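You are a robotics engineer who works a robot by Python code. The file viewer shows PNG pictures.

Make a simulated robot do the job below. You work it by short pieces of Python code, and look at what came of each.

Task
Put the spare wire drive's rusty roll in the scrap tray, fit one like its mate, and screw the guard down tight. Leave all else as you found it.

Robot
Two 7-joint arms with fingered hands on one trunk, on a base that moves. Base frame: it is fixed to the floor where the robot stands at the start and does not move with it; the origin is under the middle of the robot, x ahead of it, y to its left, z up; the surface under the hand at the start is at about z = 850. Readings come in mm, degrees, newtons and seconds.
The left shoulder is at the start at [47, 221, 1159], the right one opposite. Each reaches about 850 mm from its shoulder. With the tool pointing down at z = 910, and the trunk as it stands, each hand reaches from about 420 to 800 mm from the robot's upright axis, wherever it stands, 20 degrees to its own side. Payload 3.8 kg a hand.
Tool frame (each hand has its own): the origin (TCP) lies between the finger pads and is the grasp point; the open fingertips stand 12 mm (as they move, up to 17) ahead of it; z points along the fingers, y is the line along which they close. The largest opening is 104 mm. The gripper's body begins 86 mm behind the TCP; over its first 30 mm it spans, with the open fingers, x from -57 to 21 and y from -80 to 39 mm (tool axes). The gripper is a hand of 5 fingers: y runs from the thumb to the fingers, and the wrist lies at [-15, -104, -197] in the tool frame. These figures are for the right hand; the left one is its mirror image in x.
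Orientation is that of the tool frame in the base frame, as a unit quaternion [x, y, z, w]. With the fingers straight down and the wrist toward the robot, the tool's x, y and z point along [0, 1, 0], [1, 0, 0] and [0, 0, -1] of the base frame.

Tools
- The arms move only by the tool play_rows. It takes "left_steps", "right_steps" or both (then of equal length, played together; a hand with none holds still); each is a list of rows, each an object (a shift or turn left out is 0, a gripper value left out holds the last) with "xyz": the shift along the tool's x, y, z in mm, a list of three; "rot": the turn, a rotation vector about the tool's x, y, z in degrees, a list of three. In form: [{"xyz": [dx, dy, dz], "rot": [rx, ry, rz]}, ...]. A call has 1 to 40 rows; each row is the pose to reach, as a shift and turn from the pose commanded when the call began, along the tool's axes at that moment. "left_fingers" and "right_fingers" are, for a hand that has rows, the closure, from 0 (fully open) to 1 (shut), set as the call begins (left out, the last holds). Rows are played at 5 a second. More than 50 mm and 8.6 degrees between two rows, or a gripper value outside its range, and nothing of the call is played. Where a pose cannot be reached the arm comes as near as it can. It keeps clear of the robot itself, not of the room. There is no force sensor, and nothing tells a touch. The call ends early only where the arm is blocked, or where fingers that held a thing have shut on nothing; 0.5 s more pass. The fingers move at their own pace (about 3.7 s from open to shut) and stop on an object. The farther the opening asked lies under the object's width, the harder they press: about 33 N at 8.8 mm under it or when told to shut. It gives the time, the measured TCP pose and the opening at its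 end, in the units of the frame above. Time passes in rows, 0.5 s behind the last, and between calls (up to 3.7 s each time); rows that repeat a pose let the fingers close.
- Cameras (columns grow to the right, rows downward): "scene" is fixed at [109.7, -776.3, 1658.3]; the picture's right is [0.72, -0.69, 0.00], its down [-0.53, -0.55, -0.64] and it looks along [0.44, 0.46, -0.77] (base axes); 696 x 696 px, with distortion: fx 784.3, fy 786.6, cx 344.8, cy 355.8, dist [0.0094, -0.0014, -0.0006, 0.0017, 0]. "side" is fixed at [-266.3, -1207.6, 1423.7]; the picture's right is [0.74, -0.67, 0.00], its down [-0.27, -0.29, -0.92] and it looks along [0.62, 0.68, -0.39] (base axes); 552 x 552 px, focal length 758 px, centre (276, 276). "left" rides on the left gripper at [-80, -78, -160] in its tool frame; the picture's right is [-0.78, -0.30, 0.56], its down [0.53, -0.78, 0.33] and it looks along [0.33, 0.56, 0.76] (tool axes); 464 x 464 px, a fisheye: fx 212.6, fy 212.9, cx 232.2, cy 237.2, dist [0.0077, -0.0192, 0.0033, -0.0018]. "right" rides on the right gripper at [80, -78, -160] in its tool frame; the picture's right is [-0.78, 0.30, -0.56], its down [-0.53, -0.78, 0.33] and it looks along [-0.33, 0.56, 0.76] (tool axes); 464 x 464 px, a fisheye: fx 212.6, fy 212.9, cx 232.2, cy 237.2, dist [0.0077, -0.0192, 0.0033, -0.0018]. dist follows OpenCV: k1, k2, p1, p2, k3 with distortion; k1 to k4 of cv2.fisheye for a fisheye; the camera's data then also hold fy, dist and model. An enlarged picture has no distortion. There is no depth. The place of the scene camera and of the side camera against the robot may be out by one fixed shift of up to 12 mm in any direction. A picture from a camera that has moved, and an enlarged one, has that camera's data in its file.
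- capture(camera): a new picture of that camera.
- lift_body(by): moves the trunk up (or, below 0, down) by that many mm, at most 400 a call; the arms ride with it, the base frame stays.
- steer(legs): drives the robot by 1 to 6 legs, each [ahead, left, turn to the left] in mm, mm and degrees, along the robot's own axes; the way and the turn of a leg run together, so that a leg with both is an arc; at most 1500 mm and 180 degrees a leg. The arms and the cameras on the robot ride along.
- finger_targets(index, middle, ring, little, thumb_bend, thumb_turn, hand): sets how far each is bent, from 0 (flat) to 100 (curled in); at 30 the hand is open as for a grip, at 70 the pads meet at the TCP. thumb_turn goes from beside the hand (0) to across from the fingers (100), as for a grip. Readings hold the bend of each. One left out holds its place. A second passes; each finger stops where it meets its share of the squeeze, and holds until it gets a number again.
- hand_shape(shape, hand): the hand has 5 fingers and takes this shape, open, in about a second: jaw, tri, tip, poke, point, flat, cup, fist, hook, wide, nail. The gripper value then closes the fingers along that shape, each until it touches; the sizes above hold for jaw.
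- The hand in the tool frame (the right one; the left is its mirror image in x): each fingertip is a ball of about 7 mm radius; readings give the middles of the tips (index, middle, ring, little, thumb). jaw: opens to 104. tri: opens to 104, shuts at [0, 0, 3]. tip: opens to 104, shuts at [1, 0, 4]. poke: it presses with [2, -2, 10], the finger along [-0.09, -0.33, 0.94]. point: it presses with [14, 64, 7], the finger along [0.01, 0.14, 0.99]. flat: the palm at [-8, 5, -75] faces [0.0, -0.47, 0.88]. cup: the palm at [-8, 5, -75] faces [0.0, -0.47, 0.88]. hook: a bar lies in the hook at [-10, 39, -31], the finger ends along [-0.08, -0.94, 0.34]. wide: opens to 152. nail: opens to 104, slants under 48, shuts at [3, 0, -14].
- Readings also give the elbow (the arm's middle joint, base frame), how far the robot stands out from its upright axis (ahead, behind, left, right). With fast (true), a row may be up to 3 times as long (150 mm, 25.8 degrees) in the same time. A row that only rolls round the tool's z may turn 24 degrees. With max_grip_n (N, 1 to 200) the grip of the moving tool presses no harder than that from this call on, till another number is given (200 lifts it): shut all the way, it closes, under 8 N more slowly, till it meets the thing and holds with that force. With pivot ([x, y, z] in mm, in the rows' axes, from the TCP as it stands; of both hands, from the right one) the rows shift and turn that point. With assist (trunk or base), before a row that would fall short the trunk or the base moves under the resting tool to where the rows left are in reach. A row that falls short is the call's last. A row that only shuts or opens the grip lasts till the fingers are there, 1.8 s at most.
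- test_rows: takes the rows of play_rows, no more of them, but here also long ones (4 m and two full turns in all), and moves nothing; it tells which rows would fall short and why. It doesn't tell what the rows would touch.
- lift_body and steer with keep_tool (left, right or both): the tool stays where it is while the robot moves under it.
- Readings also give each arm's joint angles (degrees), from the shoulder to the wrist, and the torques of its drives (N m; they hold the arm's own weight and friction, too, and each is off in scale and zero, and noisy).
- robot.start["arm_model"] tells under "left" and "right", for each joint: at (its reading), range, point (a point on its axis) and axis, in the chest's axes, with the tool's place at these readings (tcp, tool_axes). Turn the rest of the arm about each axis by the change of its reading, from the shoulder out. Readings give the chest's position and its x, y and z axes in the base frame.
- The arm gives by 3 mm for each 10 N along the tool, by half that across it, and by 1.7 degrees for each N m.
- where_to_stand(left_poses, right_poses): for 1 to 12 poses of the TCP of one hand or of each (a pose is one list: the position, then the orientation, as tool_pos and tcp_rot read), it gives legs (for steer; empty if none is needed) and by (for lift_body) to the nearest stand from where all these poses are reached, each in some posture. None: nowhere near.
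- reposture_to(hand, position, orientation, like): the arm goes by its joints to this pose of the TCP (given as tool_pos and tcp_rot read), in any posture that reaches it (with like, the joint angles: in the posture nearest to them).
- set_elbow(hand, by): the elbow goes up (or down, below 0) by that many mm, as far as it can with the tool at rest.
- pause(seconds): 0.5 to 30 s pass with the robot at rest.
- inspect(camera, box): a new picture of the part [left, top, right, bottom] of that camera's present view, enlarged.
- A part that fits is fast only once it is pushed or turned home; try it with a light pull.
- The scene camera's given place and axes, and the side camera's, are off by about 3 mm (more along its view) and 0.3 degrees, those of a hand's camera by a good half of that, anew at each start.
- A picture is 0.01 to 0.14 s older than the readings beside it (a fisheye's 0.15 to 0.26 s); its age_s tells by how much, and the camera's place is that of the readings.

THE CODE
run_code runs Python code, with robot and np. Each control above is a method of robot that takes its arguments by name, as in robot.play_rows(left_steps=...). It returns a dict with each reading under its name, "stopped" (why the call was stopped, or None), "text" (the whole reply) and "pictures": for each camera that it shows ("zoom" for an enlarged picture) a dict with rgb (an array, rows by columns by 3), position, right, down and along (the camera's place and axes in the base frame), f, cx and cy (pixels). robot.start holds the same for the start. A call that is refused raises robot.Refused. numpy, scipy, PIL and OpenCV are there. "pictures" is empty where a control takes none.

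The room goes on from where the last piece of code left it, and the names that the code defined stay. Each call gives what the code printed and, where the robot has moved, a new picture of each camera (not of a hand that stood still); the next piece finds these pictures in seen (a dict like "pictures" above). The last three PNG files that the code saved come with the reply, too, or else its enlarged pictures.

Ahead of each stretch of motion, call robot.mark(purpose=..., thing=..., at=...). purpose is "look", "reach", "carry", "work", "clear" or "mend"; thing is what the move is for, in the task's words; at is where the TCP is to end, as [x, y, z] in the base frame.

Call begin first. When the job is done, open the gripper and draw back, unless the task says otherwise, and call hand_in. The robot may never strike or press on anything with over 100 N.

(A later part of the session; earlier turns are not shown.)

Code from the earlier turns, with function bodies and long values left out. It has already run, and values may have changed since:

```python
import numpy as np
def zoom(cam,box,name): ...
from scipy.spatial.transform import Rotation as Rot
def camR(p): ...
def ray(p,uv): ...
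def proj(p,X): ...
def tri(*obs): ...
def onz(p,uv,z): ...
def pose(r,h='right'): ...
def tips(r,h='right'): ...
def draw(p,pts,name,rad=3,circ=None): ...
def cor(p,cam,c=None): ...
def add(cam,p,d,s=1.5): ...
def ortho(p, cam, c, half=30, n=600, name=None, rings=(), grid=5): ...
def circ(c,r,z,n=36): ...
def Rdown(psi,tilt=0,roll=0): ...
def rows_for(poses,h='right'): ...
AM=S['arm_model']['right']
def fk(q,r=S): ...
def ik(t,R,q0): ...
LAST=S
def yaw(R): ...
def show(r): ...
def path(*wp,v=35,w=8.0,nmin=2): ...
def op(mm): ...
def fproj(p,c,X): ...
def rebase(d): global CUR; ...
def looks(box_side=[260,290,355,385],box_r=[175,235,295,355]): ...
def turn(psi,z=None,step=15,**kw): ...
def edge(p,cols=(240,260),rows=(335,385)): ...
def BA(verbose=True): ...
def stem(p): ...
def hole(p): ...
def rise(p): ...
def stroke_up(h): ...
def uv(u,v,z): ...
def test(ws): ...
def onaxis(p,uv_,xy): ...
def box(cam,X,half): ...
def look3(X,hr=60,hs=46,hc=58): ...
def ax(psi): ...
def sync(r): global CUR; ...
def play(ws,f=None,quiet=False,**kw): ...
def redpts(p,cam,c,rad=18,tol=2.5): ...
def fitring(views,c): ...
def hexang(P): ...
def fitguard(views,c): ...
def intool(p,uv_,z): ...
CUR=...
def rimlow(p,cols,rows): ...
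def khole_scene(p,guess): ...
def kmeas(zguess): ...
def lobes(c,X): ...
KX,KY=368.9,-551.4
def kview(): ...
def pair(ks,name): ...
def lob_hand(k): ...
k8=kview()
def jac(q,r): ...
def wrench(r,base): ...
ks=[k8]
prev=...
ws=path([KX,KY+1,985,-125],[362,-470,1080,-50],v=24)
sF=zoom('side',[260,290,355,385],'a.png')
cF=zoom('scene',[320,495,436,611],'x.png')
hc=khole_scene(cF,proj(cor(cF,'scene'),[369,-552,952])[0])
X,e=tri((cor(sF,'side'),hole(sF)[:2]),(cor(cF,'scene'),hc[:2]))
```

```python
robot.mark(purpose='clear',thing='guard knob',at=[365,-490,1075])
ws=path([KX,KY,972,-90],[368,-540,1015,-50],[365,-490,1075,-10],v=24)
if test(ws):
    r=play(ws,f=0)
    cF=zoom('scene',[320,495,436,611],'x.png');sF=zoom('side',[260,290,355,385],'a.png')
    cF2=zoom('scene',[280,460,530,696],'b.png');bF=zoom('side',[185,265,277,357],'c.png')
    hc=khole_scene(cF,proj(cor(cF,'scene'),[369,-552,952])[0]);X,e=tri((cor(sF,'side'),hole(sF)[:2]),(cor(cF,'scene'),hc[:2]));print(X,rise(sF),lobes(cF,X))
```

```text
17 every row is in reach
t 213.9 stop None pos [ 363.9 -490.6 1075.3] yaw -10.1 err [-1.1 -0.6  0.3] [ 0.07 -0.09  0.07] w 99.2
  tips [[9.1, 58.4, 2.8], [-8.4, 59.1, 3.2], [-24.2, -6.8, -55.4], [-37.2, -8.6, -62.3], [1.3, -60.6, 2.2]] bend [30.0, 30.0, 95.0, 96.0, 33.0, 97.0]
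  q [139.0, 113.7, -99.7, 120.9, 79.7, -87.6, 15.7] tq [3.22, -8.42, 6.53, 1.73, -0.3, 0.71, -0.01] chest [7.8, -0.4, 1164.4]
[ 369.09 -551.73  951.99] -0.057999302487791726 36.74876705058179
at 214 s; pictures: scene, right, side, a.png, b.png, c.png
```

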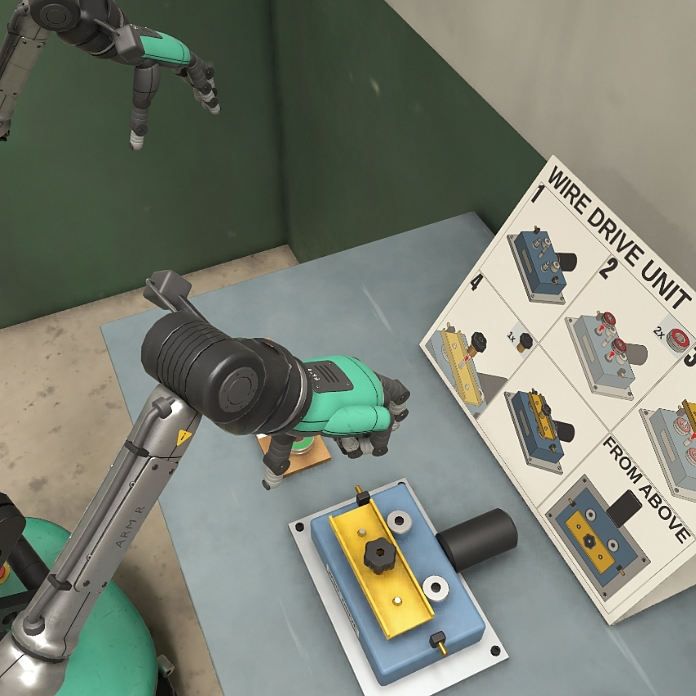

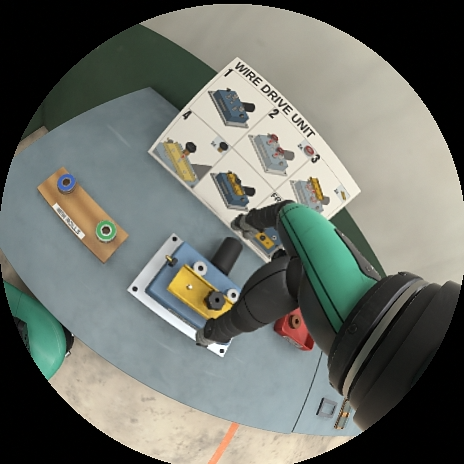

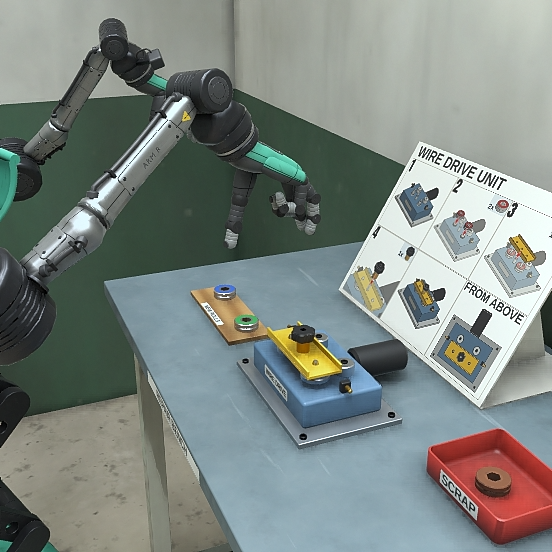

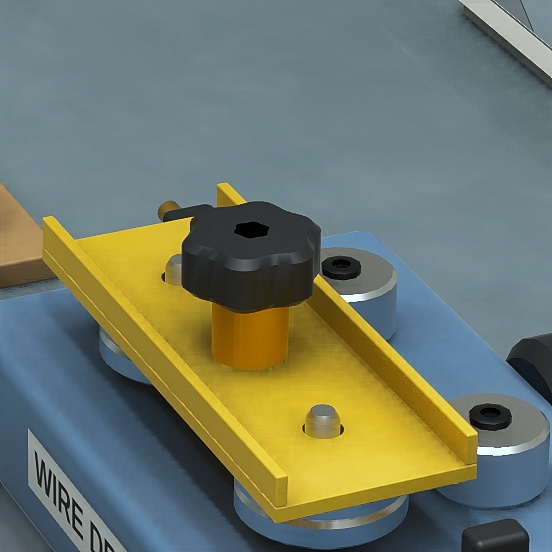

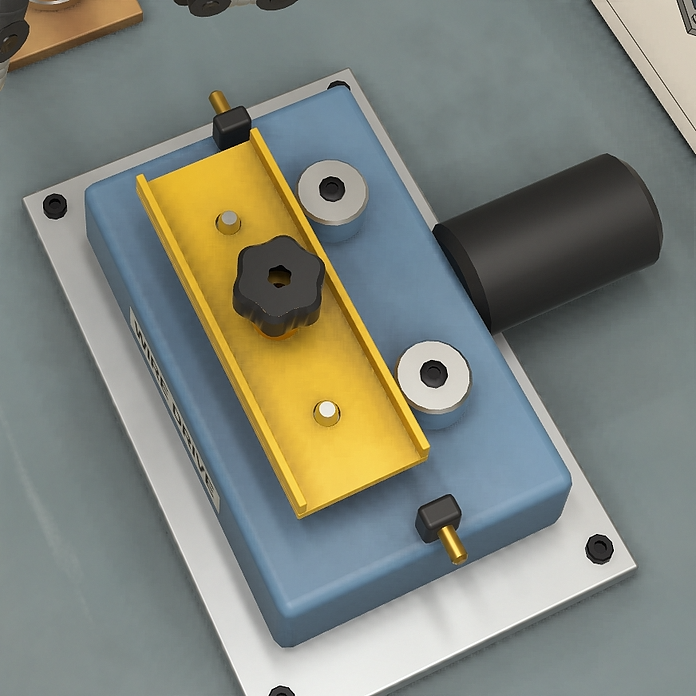

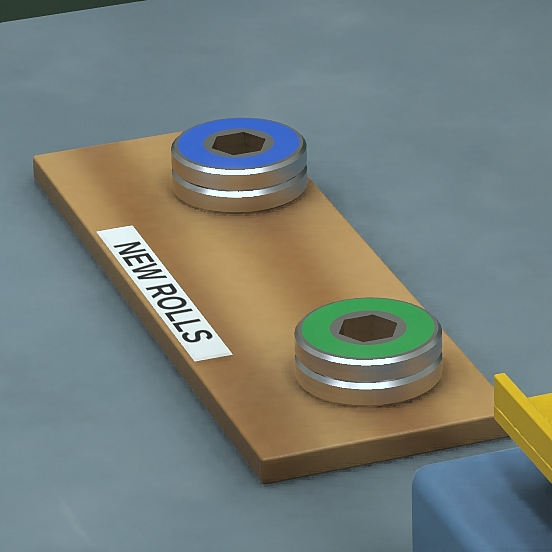

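Request:
hand_in()

```text
Handed in.
```

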